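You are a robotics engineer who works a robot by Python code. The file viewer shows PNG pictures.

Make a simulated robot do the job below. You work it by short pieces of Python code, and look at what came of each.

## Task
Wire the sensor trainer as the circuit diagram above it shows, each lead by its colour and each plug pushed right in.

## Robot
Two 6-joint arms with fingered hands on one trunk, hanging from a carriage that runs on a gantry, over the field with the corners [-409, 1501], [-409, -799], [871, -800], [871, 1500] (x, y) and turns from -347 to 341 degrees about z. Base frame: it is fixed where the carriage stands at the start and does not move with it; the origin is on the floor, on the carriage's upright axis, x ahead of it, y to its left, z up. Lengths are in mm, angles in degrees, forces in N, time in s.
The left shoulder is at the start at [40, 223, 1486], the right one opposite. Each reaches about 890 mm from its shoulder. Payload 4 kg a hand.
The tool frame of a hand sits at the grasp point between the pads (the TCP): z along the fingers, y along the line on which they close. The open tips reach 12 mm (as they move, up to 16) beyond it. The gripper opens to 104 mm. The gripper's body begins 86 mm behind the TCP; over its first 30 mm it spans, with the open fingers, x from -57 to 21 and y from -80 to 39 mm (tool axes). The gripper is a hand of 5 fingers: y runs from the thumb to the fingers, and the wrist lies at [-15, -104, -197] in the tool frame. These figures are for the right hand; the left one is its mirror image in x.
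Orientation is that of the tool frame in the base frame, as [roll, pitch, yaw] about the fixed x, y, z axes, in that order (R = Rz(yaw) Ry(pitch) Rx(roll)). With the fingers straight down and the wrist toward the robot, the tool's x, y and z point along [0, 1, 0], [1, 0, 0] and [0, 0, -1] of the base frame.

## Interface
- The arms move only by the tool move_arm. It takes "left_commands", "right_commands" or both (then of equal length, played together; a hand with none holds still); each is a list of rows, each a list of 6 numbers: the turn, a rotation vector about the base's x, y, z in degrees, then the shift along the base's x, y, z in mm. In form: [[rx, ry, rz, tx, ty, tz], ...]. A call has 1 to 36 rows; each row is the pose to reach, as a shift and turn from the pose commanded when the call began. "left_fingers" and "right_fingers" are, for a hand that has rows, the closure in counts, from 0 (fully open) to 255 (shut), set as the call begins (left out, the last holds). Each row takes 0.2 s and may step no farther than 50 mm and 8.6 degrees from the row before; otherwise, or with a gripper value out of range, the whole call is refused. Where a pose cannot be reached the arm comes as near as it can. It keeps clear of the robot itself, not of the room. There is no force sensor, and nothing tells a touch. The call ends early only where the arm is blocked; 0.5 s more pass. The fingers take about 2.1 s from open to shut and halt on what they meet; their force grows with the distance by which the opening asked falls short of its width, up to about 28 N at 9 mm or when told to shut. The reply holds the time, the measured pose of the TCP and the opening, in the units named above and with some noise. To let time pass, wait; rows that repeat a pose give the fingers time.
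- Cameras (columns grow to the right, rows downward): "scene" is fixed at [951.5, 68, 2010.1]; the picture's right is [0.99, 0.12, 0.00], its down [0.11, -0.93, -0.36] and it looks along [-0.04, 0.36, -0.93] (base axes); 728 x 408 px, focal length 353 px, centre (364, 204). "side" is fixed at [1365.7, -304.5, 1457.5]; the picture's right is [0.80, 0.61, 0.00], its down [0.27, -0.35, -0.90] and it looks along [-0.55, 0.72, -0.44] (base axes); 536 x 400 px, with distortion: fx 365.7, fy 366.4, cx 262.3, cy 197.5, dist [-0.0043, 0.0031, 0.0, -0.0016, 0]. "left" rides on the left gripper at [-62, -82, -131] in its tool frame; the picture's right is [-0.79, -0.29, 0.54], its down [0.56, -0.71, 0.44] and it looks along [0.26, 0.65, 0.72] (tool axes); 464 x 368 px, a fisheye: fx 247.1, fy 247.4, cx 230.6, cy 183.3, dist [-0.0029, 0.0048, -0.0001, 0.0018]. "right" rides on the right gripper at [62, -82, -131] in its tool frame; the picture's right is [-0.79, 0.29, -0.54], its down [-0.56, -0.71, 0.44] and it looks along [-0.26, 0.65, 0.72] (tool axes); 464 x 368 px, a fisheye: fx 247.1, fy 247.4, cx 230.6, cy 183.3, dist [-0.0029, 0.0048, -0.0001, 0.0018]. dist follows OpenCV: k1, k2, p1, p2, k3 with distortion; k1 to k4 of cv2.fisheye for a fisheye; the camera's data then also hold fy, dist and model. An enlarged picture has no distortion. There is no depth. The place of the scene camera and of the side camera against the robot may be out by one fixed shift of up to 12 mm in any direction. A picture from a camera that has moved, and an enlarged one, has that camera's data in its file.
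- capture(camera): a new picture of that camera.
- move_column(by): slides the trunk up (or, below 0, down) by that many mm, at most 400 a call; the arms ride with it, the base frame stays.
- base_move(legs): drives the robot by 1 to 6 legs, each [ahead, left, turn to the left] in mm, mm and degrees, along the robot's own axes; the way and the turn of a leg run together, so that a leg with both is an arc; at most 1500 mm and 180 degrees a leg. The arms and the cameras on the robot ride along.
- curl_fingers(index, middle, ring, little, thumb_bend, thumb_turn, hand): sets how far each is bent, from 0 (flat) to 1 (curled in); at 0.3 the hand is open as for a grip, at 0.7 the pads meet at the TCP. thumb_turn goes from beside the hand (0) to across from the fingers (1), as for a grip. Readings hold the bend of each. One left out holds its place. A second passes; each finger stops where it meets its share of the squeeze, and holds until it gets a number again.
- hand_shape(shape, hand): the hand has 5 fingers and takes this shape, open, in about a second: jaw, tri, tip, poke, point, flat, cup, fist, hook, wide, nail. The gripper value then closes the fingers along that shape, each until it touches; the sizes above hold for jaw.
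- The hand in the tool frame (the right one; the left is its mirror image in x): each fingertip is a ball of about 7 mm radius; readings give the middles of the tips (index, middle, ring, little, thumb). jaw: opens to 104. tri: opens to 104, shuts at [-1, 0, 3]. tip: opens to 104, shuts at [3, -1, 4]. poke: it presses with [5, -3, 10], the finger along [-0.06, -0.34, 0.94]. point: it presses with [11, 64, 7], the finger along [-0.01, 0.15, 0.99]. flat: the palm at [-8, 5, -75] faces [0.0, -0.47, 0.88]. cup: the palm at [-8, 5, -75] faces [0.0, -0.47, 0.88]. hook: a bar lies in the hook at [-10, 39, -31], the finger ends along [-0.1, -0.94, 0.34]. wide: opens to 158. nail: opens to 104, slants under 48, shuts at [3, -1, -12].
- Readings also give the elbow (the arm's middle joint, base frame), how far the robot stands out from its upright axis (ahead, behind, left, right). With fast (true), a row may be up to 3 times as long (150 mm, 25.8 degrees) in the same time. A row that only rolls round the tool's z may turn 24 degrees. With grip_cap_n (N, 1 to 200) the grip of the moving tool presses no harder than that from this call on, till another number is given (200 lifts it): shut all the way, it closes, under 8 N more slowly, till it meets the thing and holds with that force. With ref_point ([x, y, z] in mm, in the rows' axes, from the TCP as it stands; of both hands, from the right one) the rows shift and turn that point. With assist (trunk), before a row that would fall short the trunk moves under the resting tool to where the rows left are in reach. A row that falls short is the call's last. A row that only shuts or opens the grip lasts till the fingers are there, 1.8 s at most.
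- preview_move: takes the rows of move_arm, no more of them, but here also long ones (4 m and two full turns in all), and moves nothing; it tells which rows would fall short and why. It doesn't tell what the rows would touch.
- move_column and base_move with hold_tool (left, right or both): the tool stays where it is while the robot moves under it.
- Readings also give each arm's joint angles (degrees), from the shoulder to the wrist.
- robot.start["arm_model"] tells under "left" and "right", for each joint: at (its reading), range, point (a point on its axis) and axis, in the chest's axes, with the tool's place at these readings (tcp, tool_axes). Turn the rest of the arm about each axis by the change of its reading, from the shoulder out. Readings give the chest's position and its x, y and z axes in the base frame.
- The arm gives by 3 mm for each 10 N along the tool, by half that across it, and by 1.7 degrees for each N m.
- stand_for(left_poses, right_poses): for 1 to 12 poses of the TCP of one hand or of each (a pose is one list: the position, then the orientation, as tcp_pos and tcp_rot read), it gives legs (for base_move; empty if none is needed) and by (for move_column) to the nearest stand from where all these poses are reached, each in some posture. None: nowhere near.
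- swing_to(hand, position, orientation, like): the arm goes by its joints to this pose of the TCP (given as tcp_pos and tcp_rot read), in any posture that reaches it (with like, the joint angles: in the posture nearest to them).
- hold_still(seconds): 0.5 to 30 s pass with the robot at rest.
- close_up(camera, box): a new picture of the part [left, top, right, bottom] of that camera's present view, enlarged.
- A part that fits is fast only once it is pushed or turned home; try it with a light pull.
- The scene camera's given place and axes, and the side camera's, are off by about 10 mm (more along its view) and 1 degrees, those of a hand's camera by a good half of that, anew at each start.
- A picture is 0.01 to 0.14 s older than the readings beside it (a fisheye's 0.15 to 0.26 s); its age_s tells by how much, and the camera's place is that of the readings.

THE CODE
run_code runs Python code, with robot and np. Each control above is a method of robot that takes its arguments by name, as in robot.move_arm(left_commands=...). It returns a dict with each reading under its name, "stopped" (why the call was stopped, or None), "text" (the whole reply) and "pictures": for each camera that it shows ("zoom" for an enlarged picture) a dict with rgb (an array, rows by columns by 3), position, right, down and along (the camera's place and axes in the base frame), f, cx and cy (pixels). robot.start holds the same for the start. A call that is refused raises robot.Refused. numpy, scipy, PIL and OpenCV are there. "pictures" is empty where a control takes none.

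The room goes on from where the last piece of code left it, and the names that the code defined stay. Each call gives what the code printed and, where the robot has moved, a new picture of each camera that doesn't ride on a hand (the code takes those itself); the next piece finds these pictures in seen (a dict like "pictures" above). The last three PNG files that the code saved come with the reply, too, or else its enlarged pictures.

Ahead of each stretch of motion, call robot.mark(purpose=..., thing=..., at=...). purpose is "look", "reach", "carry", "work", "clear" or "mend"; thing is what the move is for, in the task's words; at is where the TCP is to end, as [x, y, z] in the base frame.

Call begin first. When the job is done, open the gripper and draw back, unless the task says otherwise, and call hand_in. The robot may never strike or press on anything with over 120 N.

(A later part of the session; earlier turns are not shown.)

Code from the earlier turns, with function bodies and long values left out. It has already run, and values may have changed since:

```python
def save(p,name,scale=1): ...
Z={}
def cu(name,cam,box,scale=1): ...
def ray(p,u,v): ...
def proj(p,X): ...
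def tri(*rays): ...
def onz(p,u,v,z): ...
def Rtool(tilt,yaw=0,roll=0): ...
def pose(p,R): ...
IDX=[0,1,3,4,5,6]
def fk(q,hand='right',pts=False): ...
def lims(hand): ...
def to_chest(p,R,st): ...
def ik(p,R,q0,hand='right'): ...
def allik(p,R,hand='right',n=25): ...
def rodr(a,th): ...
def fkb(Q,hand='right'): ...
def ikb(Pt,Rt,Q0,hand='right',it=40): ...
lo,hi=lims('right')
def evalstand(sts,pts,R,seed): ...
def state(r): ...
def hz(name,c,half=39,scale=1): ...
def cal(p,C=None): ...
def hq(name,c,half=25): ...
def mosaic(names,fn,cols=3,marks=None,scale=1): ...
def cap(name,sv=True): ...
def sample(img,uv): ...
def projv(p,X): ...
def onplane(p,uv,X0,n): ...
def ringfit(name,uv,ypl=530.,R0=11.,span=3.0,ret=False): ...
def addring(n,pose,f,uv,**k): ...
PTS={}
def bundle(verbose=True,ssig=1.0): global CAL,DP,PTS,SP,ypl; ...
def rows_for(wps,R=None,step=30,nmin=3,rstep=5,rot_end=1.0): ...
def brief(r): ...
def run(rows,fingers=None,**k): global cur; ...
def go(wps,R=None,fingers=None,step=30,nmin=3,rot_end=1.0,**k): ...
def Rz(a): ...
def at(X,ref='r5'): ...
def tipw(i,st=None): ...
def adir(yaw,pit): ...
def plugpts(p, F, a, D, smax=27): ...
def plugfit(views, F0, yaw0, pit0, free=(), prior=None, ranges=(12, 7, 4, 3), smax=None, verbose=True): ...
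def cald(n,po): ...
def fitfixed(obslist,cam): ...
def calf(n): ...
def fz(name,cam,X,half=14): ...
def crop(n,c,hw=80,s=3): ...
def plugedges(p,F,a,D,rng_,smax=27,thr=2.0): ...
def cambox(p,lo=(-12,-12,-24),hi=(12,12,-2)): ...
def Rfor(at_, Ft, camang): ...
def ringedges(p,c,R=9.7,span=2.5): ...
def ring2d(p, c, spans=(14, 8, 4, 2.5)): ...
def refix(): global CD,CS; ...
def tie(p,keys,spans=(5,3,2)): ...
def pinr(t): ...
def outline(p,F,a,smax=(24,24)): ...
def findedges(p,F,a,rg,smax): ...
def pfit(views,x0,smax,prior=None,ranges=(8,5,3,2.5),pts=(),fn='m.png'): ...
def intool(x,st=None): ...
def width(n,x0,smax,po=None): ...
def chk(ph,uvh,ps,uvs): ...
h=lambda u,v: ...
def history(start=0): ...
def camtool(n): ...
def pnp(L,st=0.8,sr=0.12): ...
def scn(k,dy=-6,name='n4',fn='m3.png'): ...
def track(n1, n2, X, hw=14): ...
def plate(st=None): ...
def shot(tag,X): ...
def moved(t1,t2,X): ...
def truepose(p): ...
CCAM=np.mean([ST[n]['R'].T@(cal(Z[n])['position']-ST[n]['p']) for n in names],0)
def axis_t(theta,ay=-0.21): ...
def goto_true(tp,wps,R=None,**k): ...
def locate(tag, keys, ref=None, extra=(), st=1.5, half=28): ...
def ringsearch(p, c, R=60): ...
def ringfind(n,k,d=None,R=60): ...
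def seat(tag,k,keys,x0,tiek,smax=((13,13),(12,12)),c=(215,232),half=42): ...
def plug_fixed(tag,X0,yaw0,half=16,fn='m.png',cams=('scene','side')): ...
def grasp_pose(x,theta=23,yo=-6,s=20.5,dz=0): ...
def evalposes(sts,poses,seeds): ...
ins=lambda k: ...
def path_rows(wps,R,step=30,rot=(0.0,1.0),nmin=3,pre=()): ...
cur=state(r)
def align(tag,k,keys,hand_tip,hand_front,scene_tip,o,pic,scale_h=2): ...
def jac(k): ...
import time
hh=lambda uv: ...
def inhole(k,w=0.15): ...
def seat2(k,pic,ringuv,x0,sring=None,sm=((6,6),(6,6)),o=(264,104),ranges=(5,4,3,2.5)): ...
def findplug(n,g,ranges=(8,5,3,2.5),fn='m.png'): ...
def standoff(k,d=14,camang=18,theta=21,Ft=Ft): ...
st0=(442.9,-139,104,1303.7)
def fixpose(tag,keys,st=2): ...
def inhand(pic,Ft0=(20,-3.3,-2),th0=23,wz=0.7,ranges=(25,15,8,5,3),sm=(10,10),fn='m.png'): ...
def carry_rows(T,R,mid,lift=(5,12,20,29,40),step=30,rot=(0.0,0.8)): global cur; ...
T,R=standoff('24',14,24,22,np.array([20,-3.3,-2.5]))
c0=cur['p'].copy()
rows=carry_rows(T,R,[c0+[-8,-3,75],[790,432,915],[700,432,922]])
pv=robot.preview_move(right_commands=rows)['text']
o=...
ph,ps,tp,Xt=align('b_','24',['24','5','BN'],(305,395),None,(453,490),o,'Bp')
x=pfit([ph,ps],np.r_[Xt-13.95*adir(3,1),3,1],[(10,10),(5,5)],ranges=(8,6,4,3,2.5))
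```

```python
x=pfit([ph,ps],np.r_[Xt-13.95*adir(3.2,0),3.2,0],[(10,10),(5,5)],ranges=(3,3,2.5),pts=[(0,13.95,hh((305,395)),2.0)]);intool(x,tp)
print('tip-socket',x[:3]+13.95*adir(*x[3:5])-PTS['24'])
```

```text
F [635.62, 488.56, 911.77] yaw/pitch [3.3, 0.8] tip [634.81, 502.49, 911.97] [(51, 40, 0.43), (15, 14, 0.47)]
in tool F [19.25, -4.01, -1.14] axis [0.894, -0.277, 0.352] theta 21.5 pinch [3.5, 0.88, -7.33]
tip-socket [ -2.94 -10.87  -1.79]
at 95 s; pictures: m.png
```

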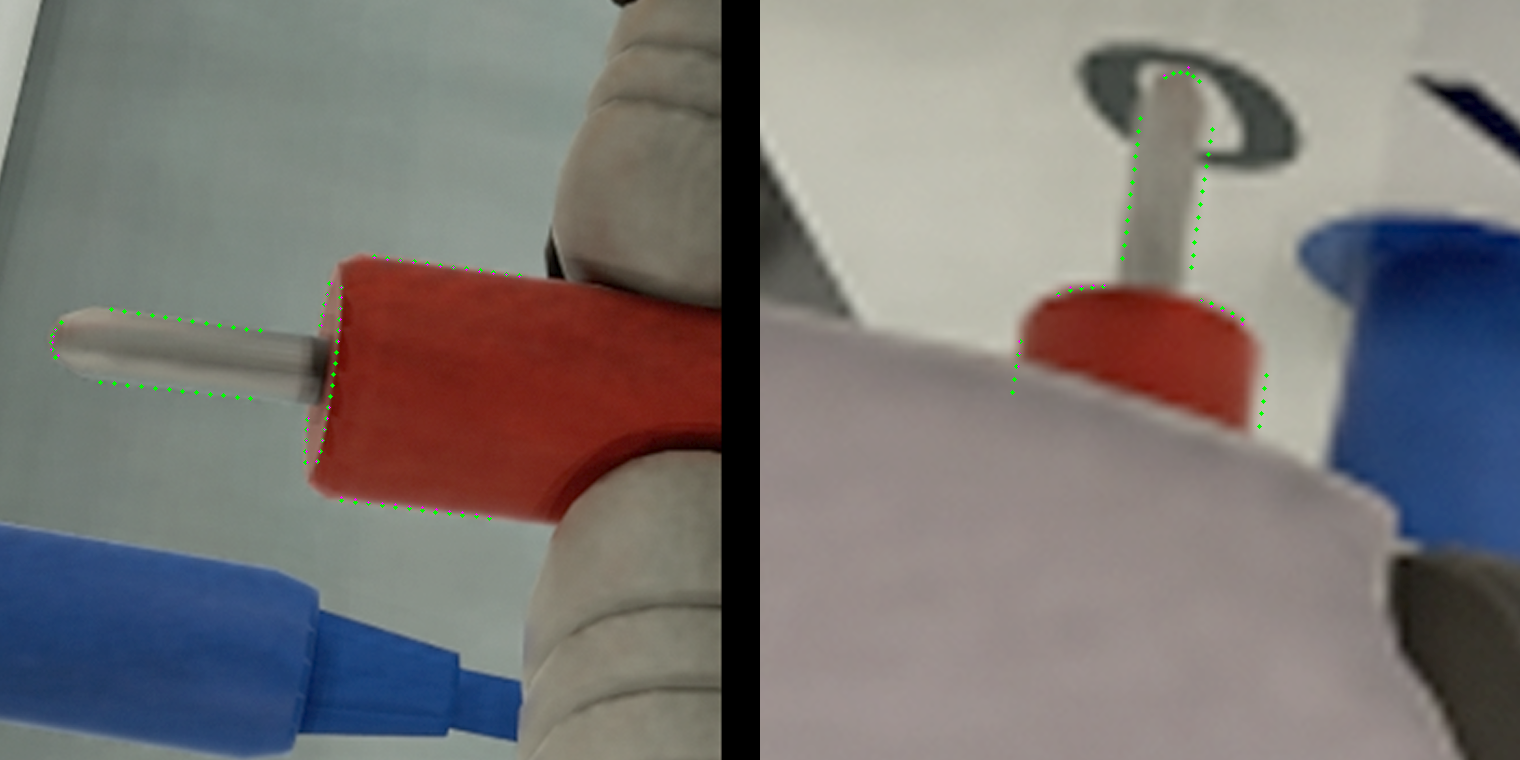

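```python
def tipmove(x,tp,shift,dyaw=0,dpitch=0,fr=(0.3,0.65,0.9,1.0),**k):
    ref=[float(v) for v in x[:3]+13.95*adir(*x[3:5])-tp['p']]
    rows=[[float(v) for v in np.r_[min(1,1.3*f)*dpitch,0,min(1,1.3*f)*dyaw,min(1,1.3*f)*shift[0],f*shift[1],min(1,1.3*f)*shift[2]]] for f in fr]
    return run(rows,ref_point=ref,**k)
tipmove(x,tp,(3.0,7.6,1.1),dyaw=-3.2,dpitch=-0.6)
time.sleep(0.4)
hq('Yp',(215,232),34);save(Z['Yp'],'m2.png',2);o=scn('24')
```

```text
t 96.4 p [636.7 475.8 907. ] rot [-175.3, -20.6, 72.2] w 7.2 tips [  7.1   8.1 -12.4] [  0.3 -12.9 -14.5] q [  27.   -7.    0.   75.  -45. -103.  120.] chest z 1303.7 stopped None
  ! right joints allow a turn about the tool's z of: [20.0, -240.0]
crop origin [264 104]
at 96 s; pictures: scene, side, m2.png, m3.png
```

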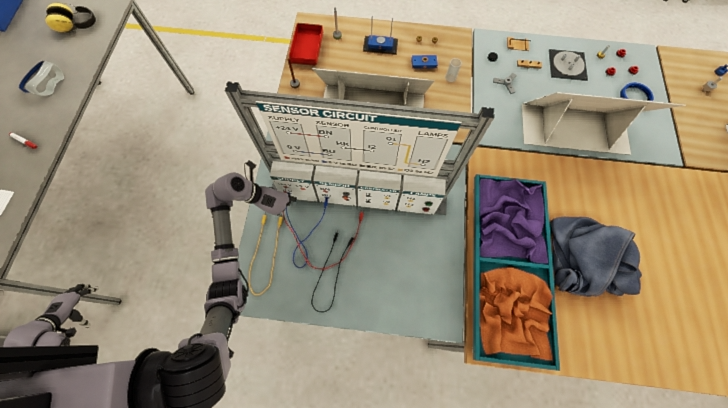

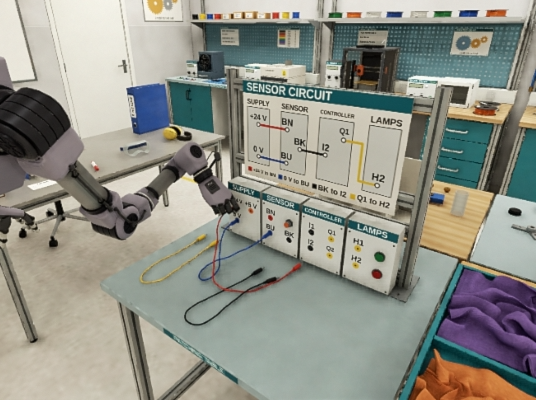

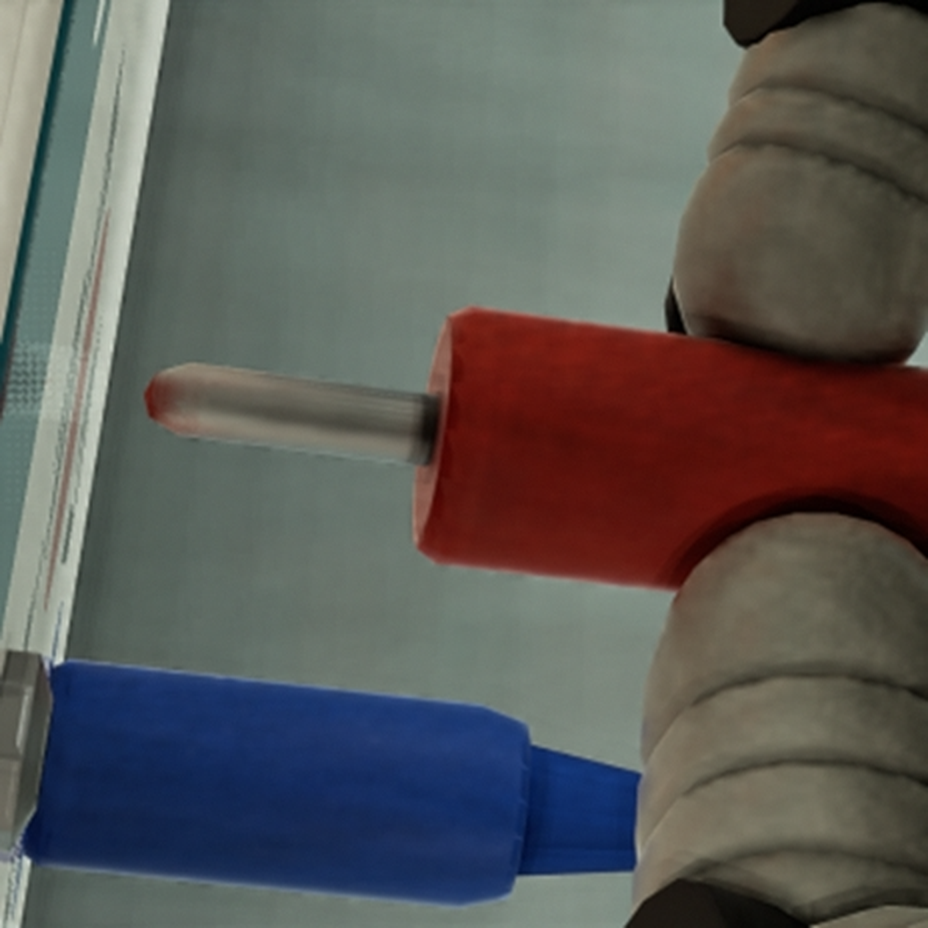

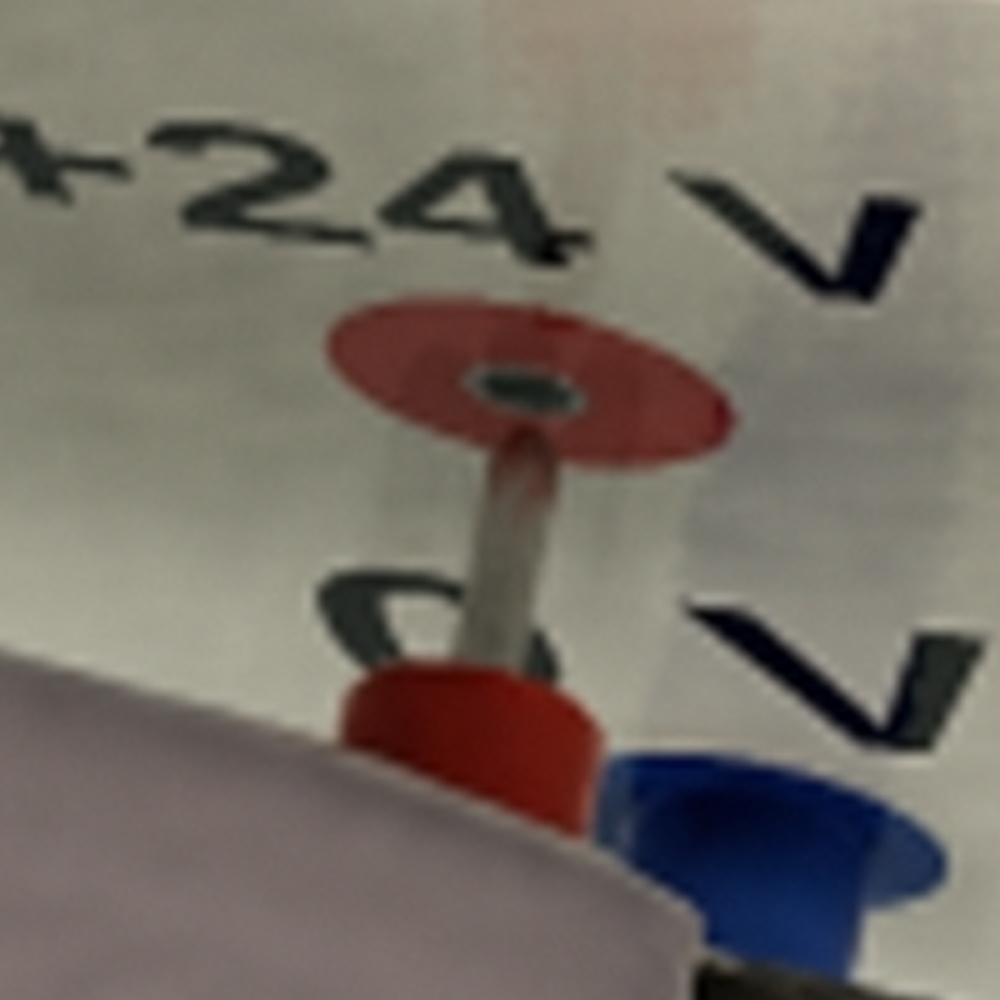

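```python
XP=plate();shot('t0',XP)
robot.mark(purpose='work',thing='push the red plug into socket +24 V',at=[637,493,907])
run([[0,0,0,-0.6,1.0,-0.6],[0,0,0,-0.7,2.6,-0.6],[0,0,0,-0.7,4.6,-0.5],[0,0,0,-0.8,6.6,-0.3]])
time.sleep(0.4)
shot('t1',XP);print('moved',moved('t0','t1',XP))
hq('Yp',(215,232),34);save(Z['Yp'],'m2.png',2);o=scn('24')
```

```text
t 97.7 p [636.4 481.6 904.9] rot [-175.3, -20.4, 72.5] w 7.2 tips [  7.1   8.1 -12.4] [  0.3 -12.9 -14.5] q [  28.   -7.    0.   74.  -45. -102.  121.] chest z 1303.7 stopped None
  ! right joints allow a turn about the tool's z of: [30.0, -240.0]
moved [-1.14  4.94 -0.89]
crop origin [264 104]
at 98 s; pictures: scene, side, m2.png, m3.png
```

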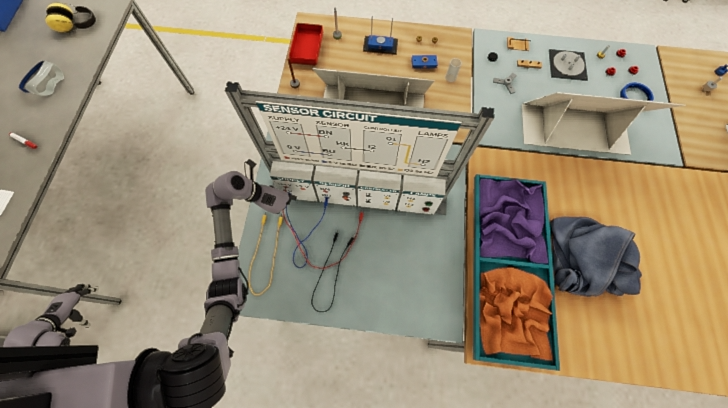

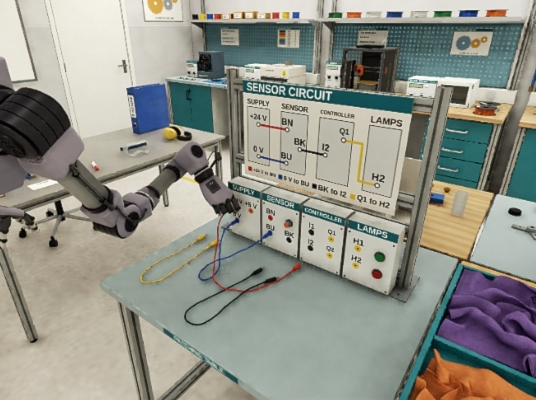

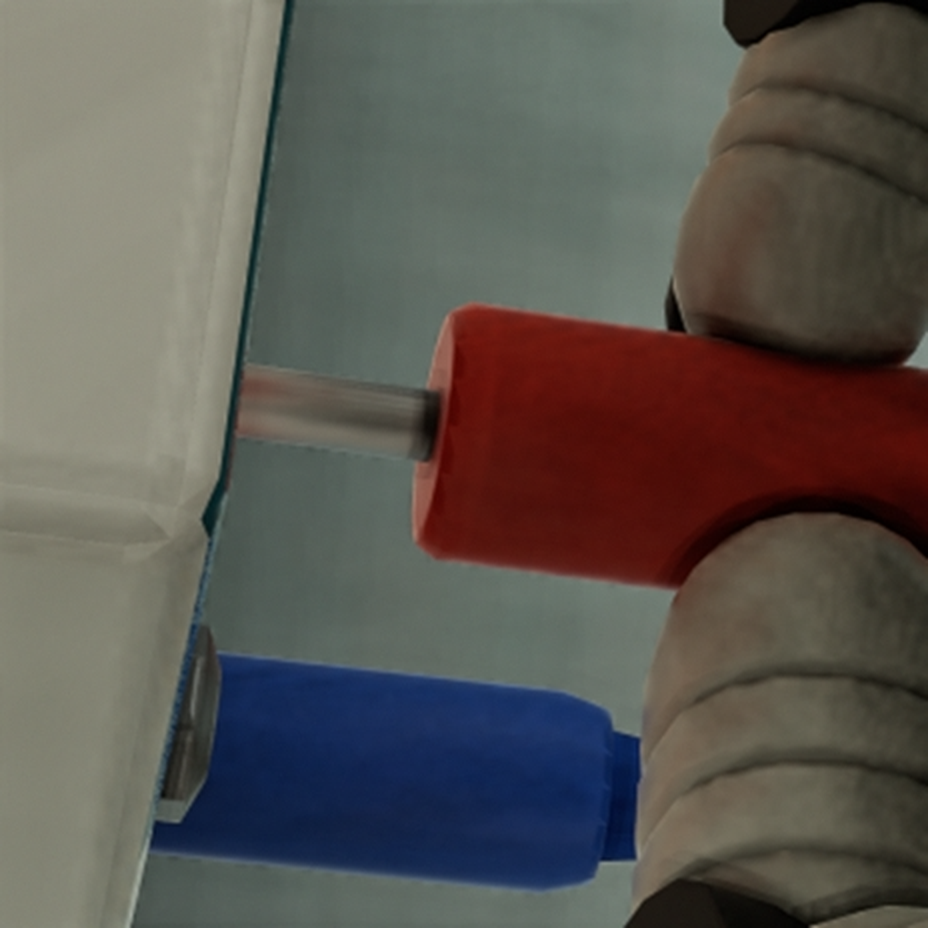

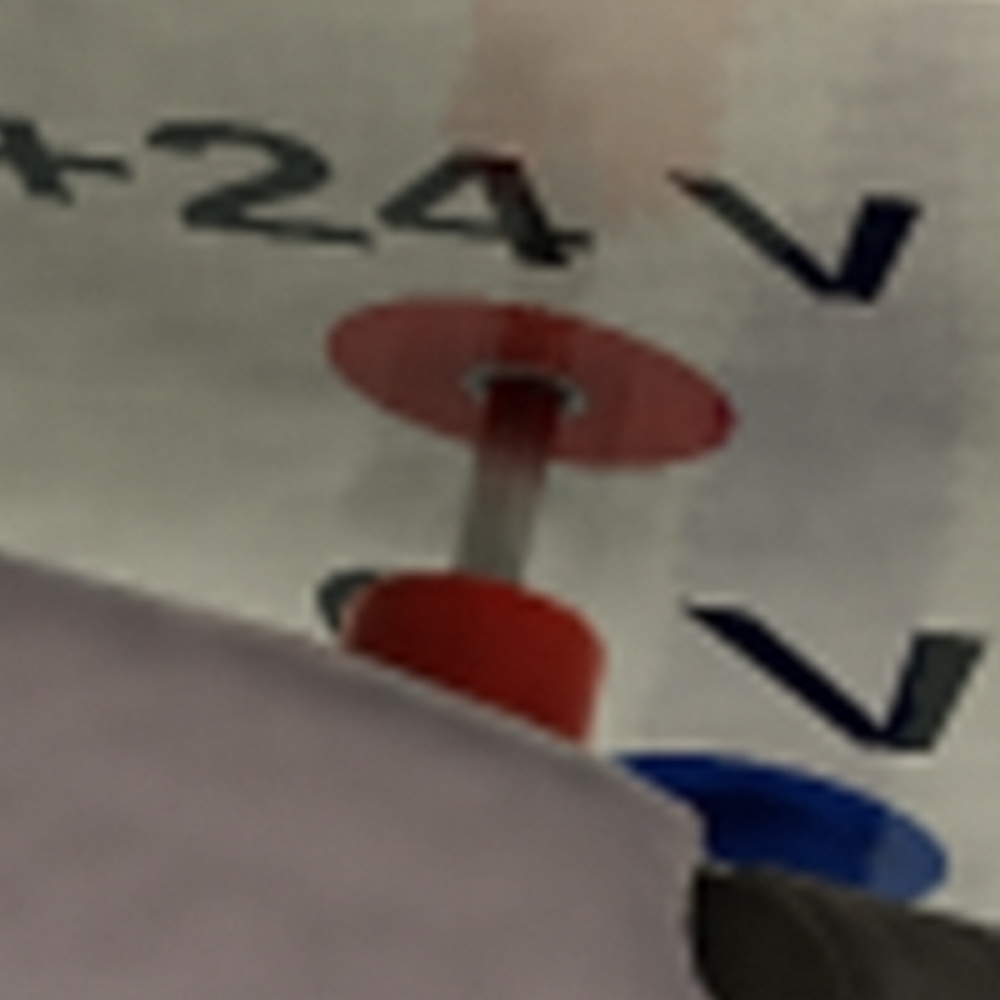

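```python
def pushrows(tot):
    fr=[0.05,0.18,0.34,0.5,0.66,0.8,0.91,1.0]
    return [[0,0,0,float(tot[0]*f**1.3),float(tot[1]*f),float(tot[2]*f)] for f in fr]
run(pushrows((-1.6,22.5,5.0)),fingers=255,grip_cap_n=24)
time.sleep(0.4)
shot('t2',XP);print('moved',moved('t1','t2',XP))
hq('Yp',(215,232),42);save(Z['Yp'],'m2.png',2);o=scn('24')
fz('s4','side',PTS['24']+[0,-8,0],16);mosaic([crop('s4',projv(calf('s4'),PTS['24']+[0,-8,0]),100,4)[0]],'m1.png',cols=1)
```

```text
t 99.6 p [636.3 496.3 906. ] rot [-175.6, -20.1, 72.2] w 5.2 tips [  7.1   8.1 -12.4] [ -1.9 -10.8 -13.5] q [  32.   -6.    0.   69.  -44. -102.  122.] chest z 1303.3 stopped None
  ! right joints allow a turn about the tool's z of: [30.0, -250.0]
moved [-0.43 16.12  1.95]
crop origin [264 104]
at 100 s; pictures: scene, side, m2.png, m3.png, m1.png
```

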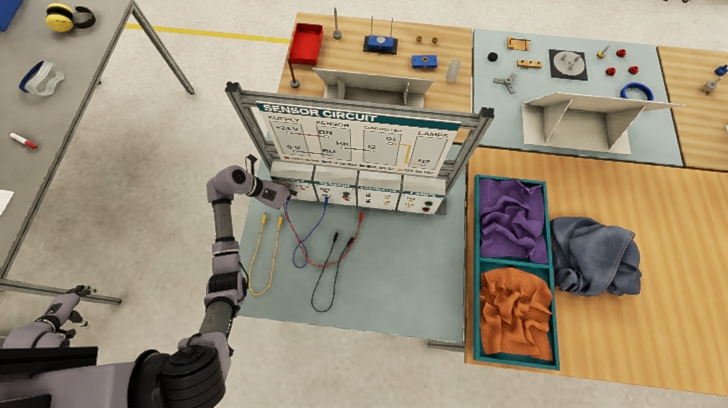

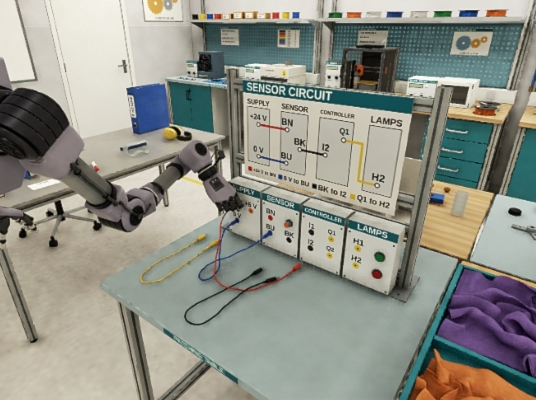

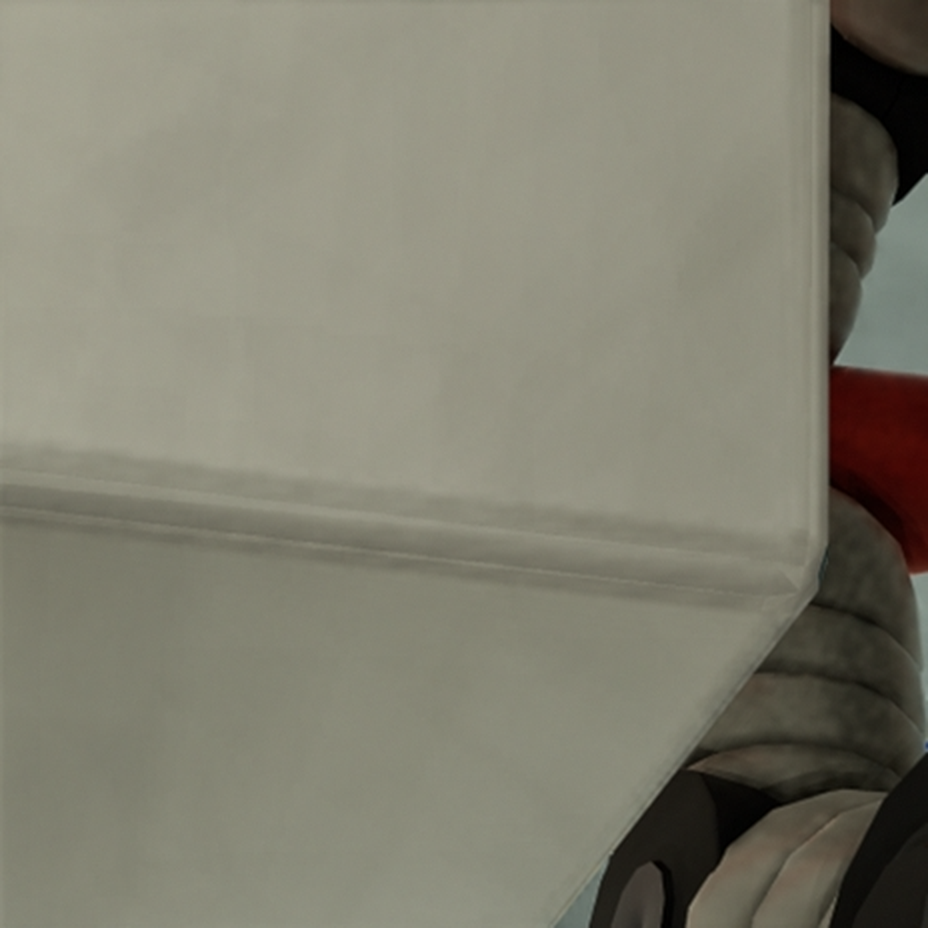

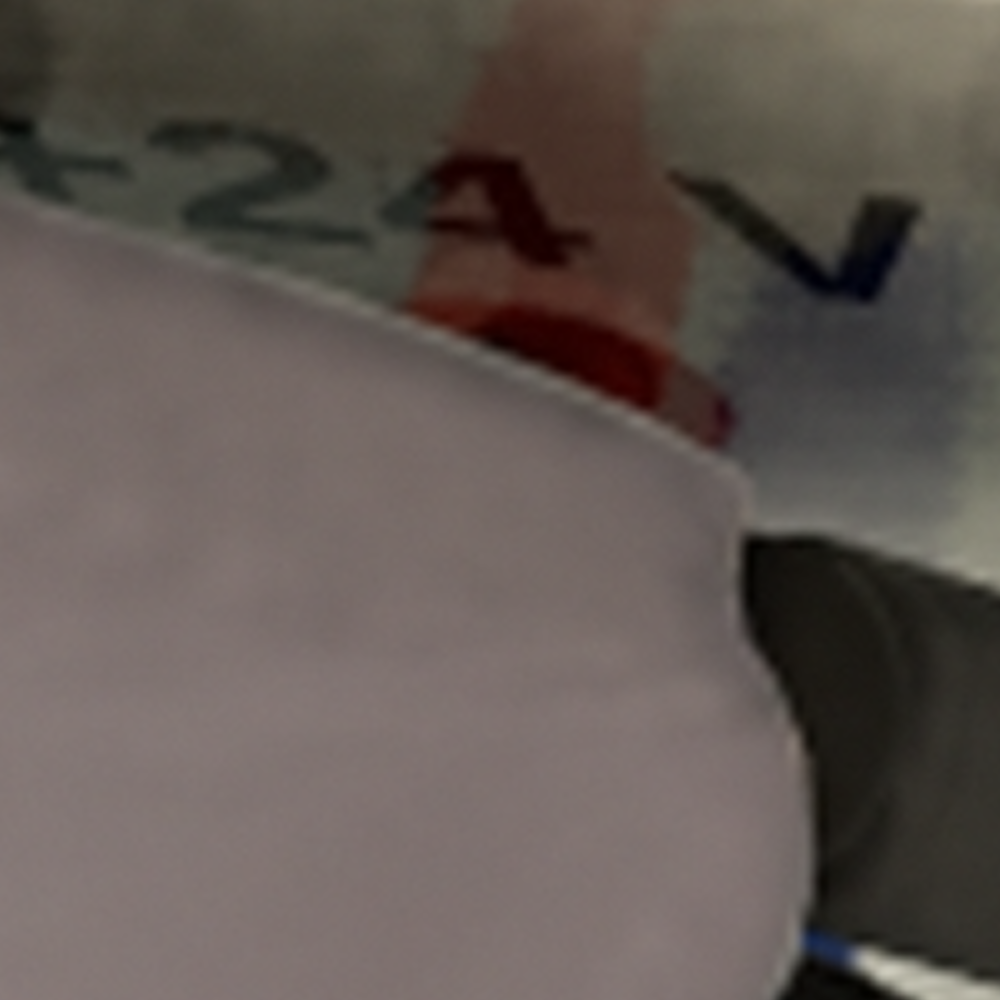

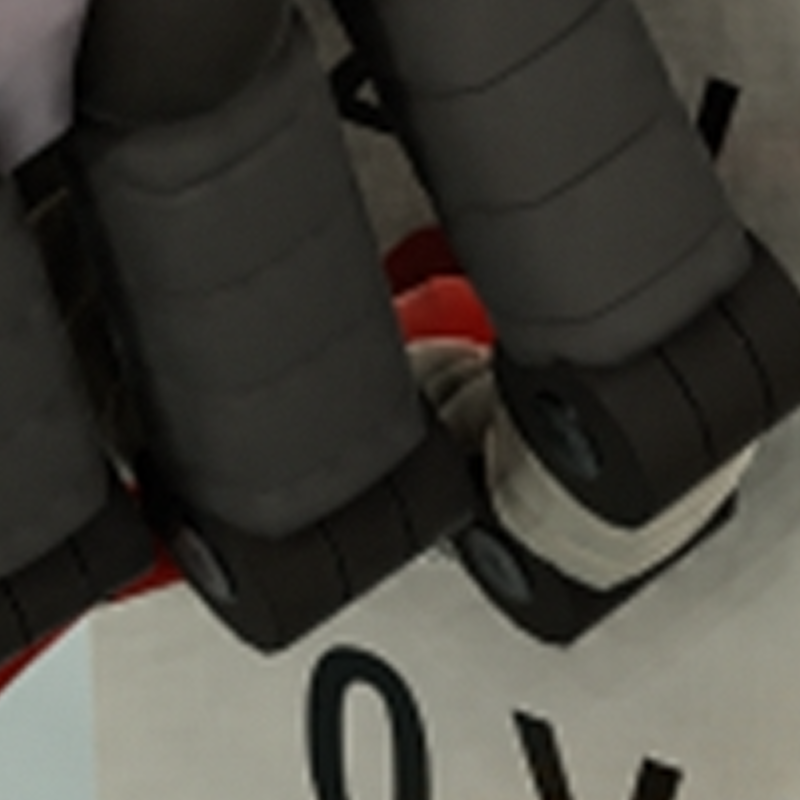

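```python
robot.mark(purpose='work',thing='light pull on the red plug in +24 V',at=[636,494,905])
run([[0,0,0,0.5,-3,-1.1],[0,0,0,1.0,-6.5,-2.3],[0,0,0,1.3,-9,-3.1],[0,0,0,1.5,-11,-3.5]])
time.sleep(0.4)
shot('t3',XP);print('moved',moved('t2','t3',XP))
o=scn('24');cu('ov','scene',[270,190,410,290],2)
```

```text
t 100.9 p [636.  495.  904.2] rot [-175.3, -20.4, 72.4] w 4.5 tips [  7.1   8.1 -12.4] [ -0.7 -11.5 -12.8] q [  30.   -6.    0.   70.  -44. -102.  122.] chest z 1303.3 stopped None
  ! right joints allow a turn about the tool's z of: [30.0, -240.0]
moved [-0.39 -2.76 -0.79]
crop origin [264 104]
ov (408, 728, 3) 1441.6 461.9 57.1
at 101 s; pictures: scene, side, m3.png, ov.png
```

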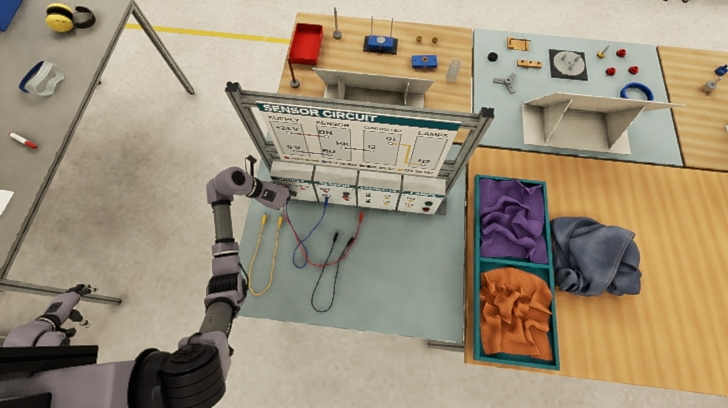

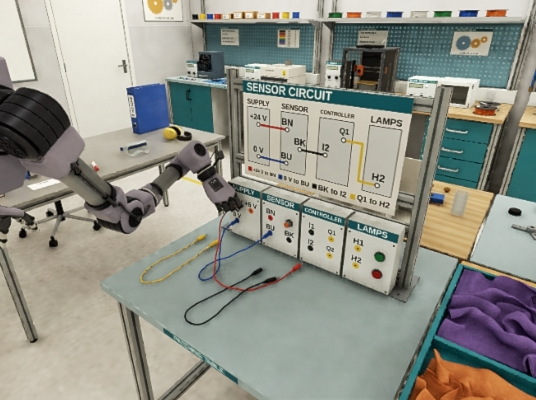

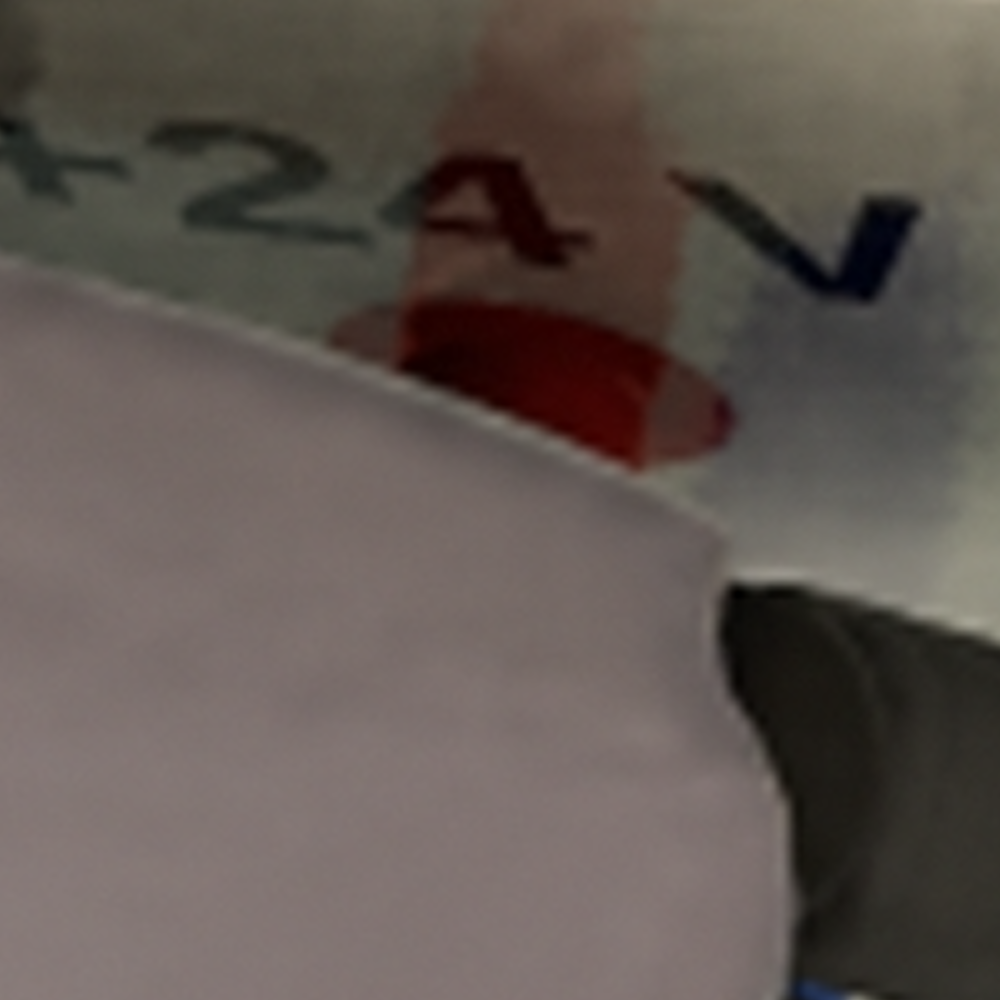

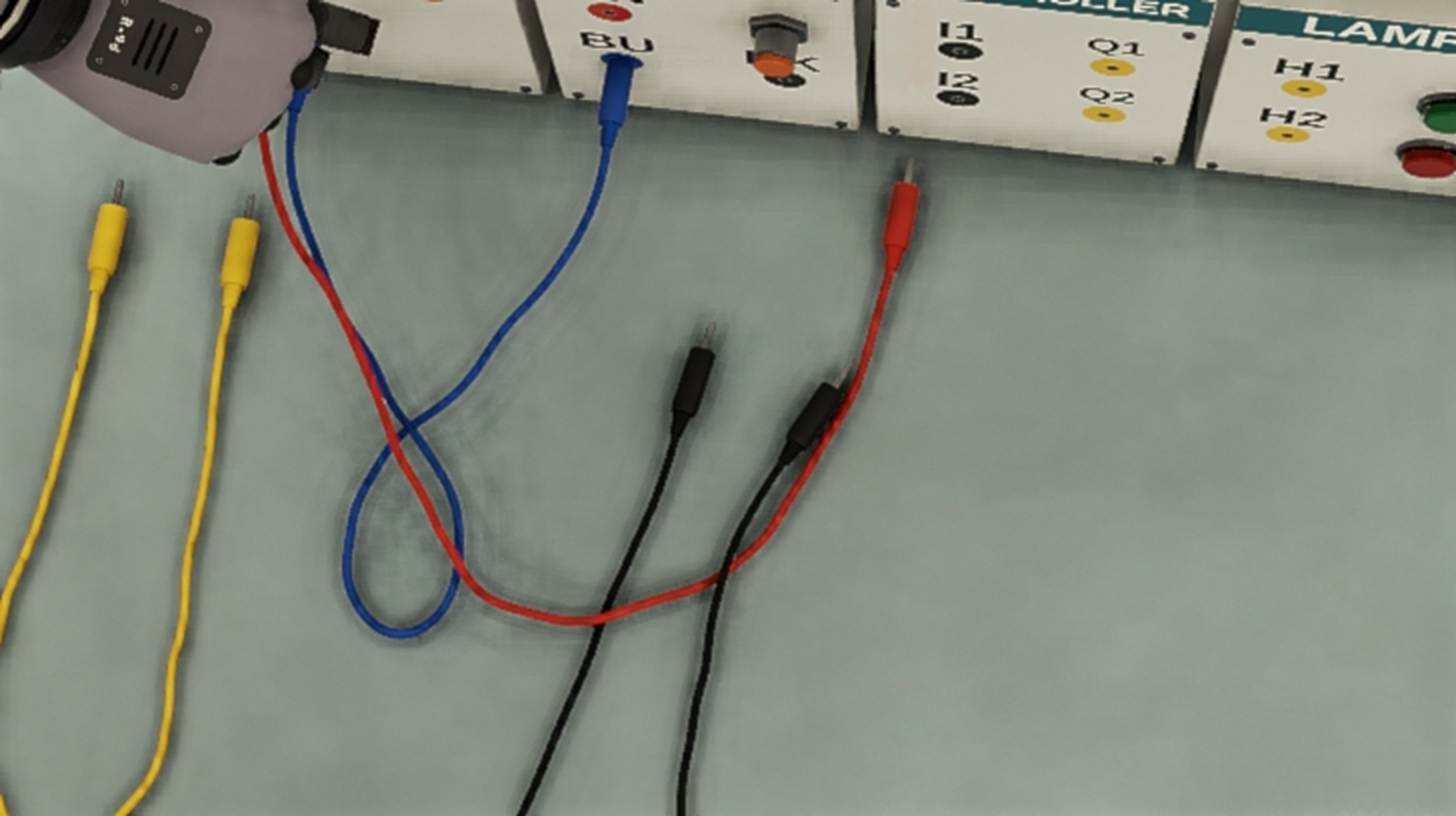

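```python
g=onz(ray(calf('ov'),*hh((906,187))),803.4) if False else None
o_,d_=ray(calf('ov'),*hh((906,189)));g=o_+d_*(803.4-o_[2])/d_[2];print(g)
xR2=findplug('pr2',(g[0],g[1],-1.5),ranges=(14,8,5,3,2.5),fn='m1.png')
Th,Rh=grasp_pose(xR2,theta=24,yo=-8.5,s=20.5,dz=27);print(Th)
c0=cur['p'].copy()
rows=path_rows([c0+[0,-9,18],c0+[22,-38,38],[770,440,925],Th+[-35,-14,50],Th],Rh,step=34,rot=(0.2,0.9))
print(np.array(rows).round(1));print(robot.preview_move(right_commands=rows)['text'][:600])
```

```text
[904.63 487.36 803.4 ]
F [904.97, 488.55, 803.4] yaw/pitch [-3.5, -0.0] tip [905.83, 502.48, 803.4] [(86, 86, 0.25)]
[902.09 468.78 820.75]
[[  0.   -0.    0.    0.   -5.5  12.7]
 [  0.   -0.    0.    2.7 -17.1  25.7]
 [  0.   -0.    0.   17.4 -35.2  37.2]
 [  0.2  -0.1   0.3  37.5 -43.1  37.3]
 [  0.4  -0.2   0.6  66.4 -49.2  33.9]
 [  0.7  -0.3   1.1 100.4 -53.4  28.1]
 [  1.   -0.4   1.5 133.3 -55.   21. ]
 [  1.3  -0.5   2.  163.6 -53.2  10.5]
 [  1.6  -0.7   2.5 192.5 -48.8  -4.7]
 [  1.9  -0.8   3.  217.2 -43.6 -21.7]
 [  2.1  -0.9   3.4 236.1 -38.9 -38.4]
 [  2.3  -1.    3.6 250.1 -34.  -55.8]
 [  2.4  -1.    3.8 259.9 -29.5 -71.7]
 [  2.4  -1.    3.8 266.1 -26.2 -83.4]]
every row is in reach
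right fingertips at the last pose, as now bent (base frame): [[911.0, 467.0, 836.0], [897.0, 435.0, 874.0], [891.0, 418.0, 873.0], [884.0, 402.0, 872.0], [890.0, 465.0, 836.0]]
at 101 s; pictures: scene, side, m1.png
```

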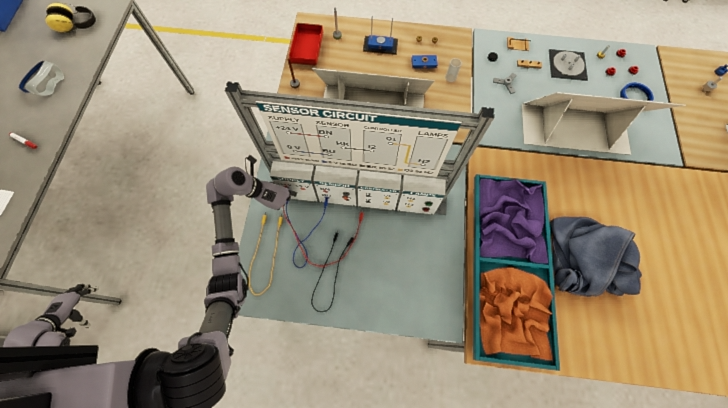

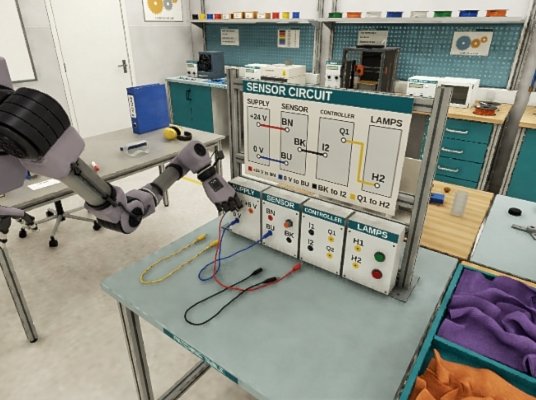

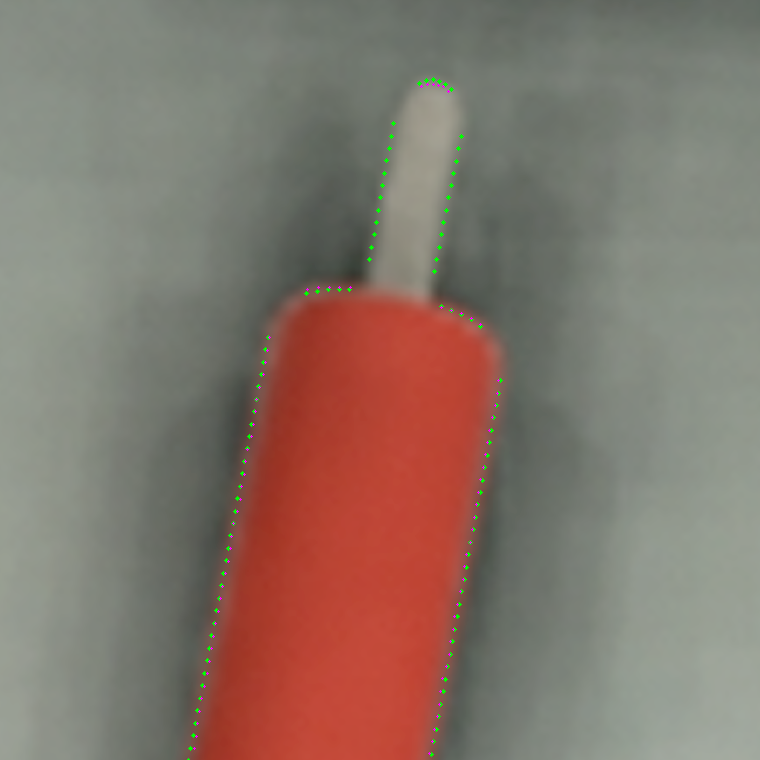

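```python
Th,Rh=grasp_pose(xR2,theta=24,yo=-5,s=21,dz=27);print(Th,'cam at pick',Th+Rh@CCAM-[0,0,26])
robot.mark(purpose='clear',thing='red plug in +24 V',at=[640,478,930])
run([[0]*6],fingers=200,grip_cap_n=5)
c0=cur['p'].copy()
rows=path_rows([c0+[0,-9,18],c0+[22,-38,38],[770,440,925],Th+[-35,-16,50],Th],Rh,step=34,rot=(0.2,0.9))
robot.mark(purpose='reach',thing='second plug of the red lead',at=[float(v) for v in Th])
run(rows)
time.sleep(0.4)
def lookplug(tag,xg,keys,half=45):
    cap(tag+'r');hq(tag+'p',at(xg[:3]-8*adir(xg[3],0),tag+'r'),half)
    fixpose(tag,keys);p=cald(tag+'p',tag);p['skip']=(1,)
    x=pfit([p],xg,[(26,26)],prior=lambda x:[(x[2]-803.4)/0.02,x[4]/0.05],ranges=(25,15,8,4,3));tp=truepose(p);print('true',tp['p'],'reading',cur['p'],'scene fit',xg);return x,tp
x,tp=lookplug('c_',xR2,['I1','I2','Q2','H2'])
o=scn('24',-10)
```

```text
[902.02 468.18 820.75] cam at pick [835.75 486.1  948.46]
t 102.7 p [636.1 494.5 904.7] rot [-175.3, -20.4, 72.4] w 23.7 tips [  7.9  17.7 -11.8] [ -0.2 -19.  -12.7] q [  30.   -6.    0.   71.  -44. -102.  122.] chest z 1303.3 stopped None
  ! right joints allow a turn about the tool's z of: [30.0, -240.0]
t 106.0 p [901.3 465.5 823.6] rot [-175.5, -22.9, 79.4] w 23.3 tips [  7.9  17.7 -11.8] [ -0.2 -19.  -12.7] q [ 11.  26.   0.  75. -13. -80. 119.] chest z 1303.3 stopped None
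  ! right joints allow a turn about the tool's z of: [80.0, -90.0]
 ring c_I1 I1 [2.4, 13.9] scale 0.006 med 0.32 72 q 40.0
 ring c_I2 I2 [1.2, 14.5] scale 0.002 med 0.25 72 q 40.0
 ring c_Q2 Q2 [2.1, 8.5] scale -0.0 med 0.12 72 q 40.0
 ring c_H2 H2 [2.7, 4.1] scale 0.005 med 0.13 71 q 39.0
pnp [-0.4, -1.39, 1.12] [-0.03, 0.01, -0.03] res [-0.2, -0.0, 0.2, -0.1, 0.2, 0.0, -0.2, 0.2, -0.2, -0.7, 0.6, -0.3, 0.1, -0.3]
F [904.66, 488.54, 803.4] yaw/pitch [-3.9, -0.0] tip [905.61, 502.46, 803.4] [(76, 75, 0.17)]
true [901.93 467.71 823.06] reading [901.3 465.5 823.6] scene fit [904.97 488.55 803.4   -3.52  -0.  ]
crop origin [264 104]
at 106 s; pictures: scene, side, c_r.png, m.png, m3.png
```

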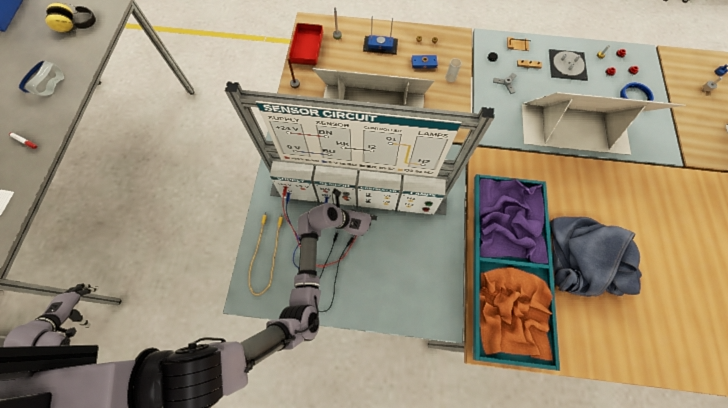

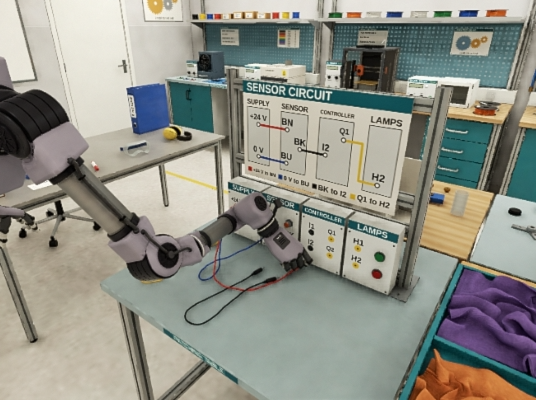

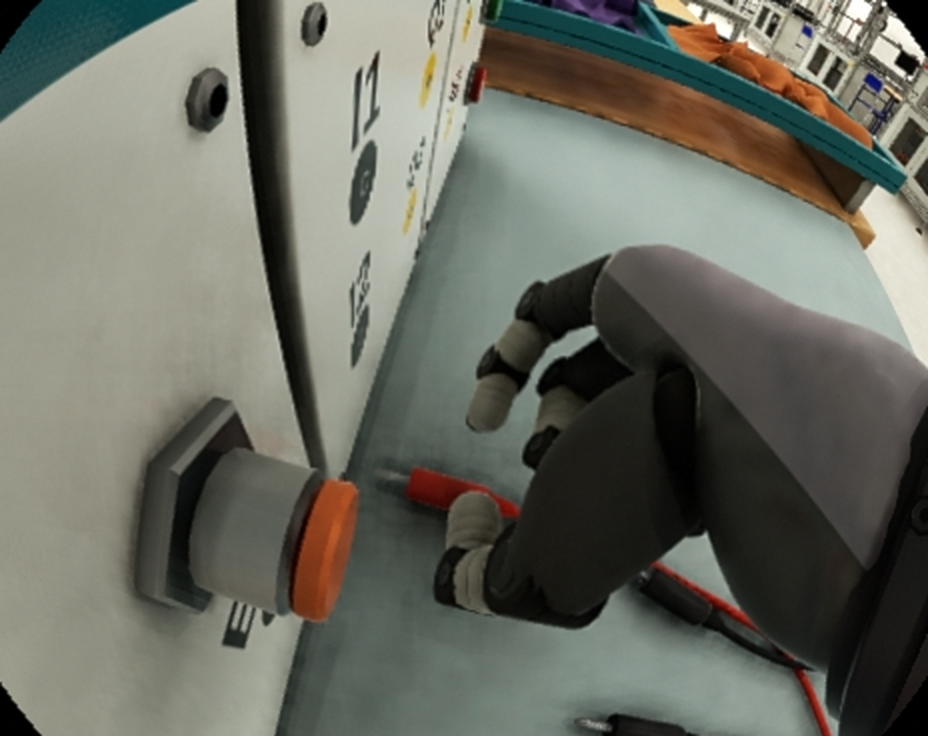

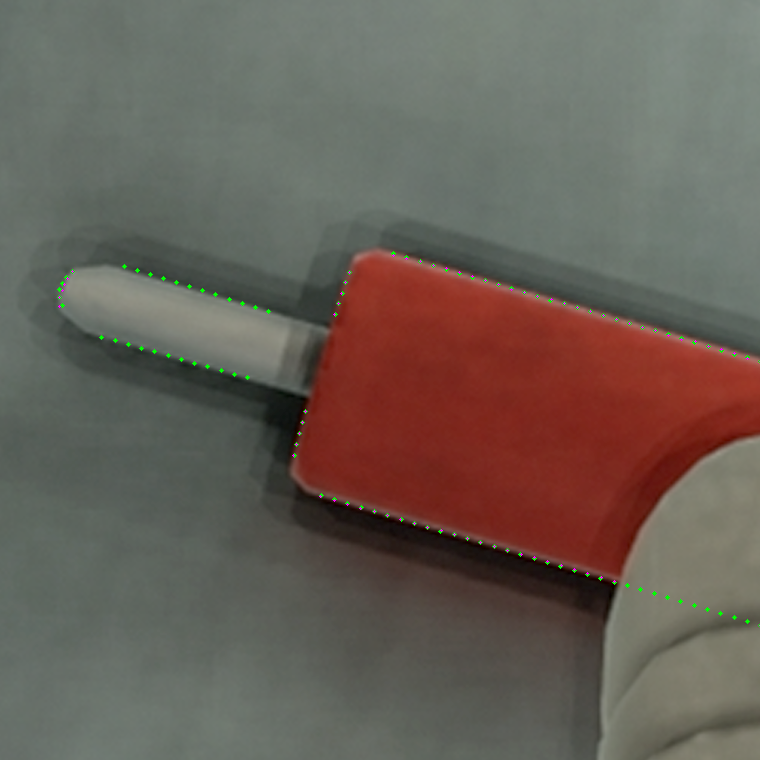

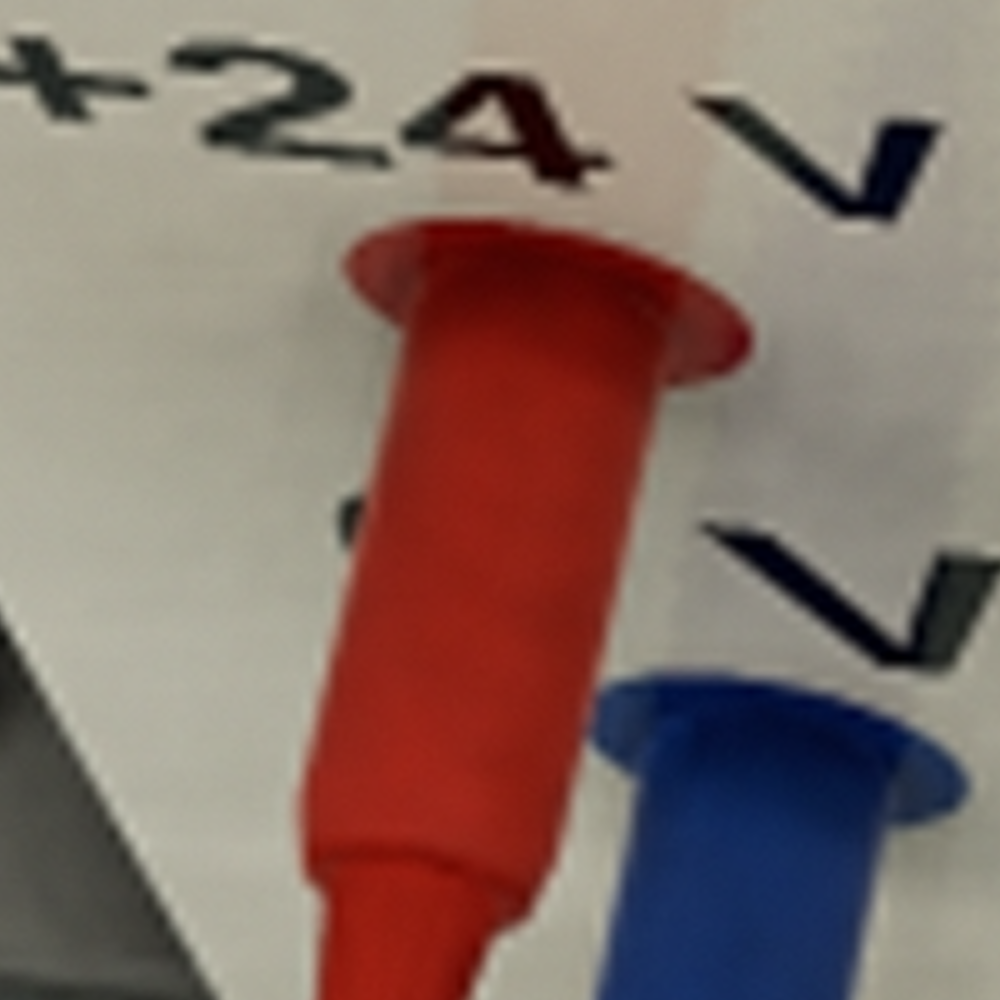

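```python
C=tp['p']+tp['R']@CCAM;print(C)
fz('cs','scene',C,30);fz('cd','side',C,40)
mosaic(['cs'],'m1.png',cols=1,marks={'cs':[projv(calf('cs'),C)]},scale=2);mosaic(['cd'],'m2.png',cols=1,marks={'cd':[projv(calf('cd'),C)]},scale=2)
```

```text
[836.13 486.16 976.92]
at 106 s; pictures: m1.png, m2.png
```

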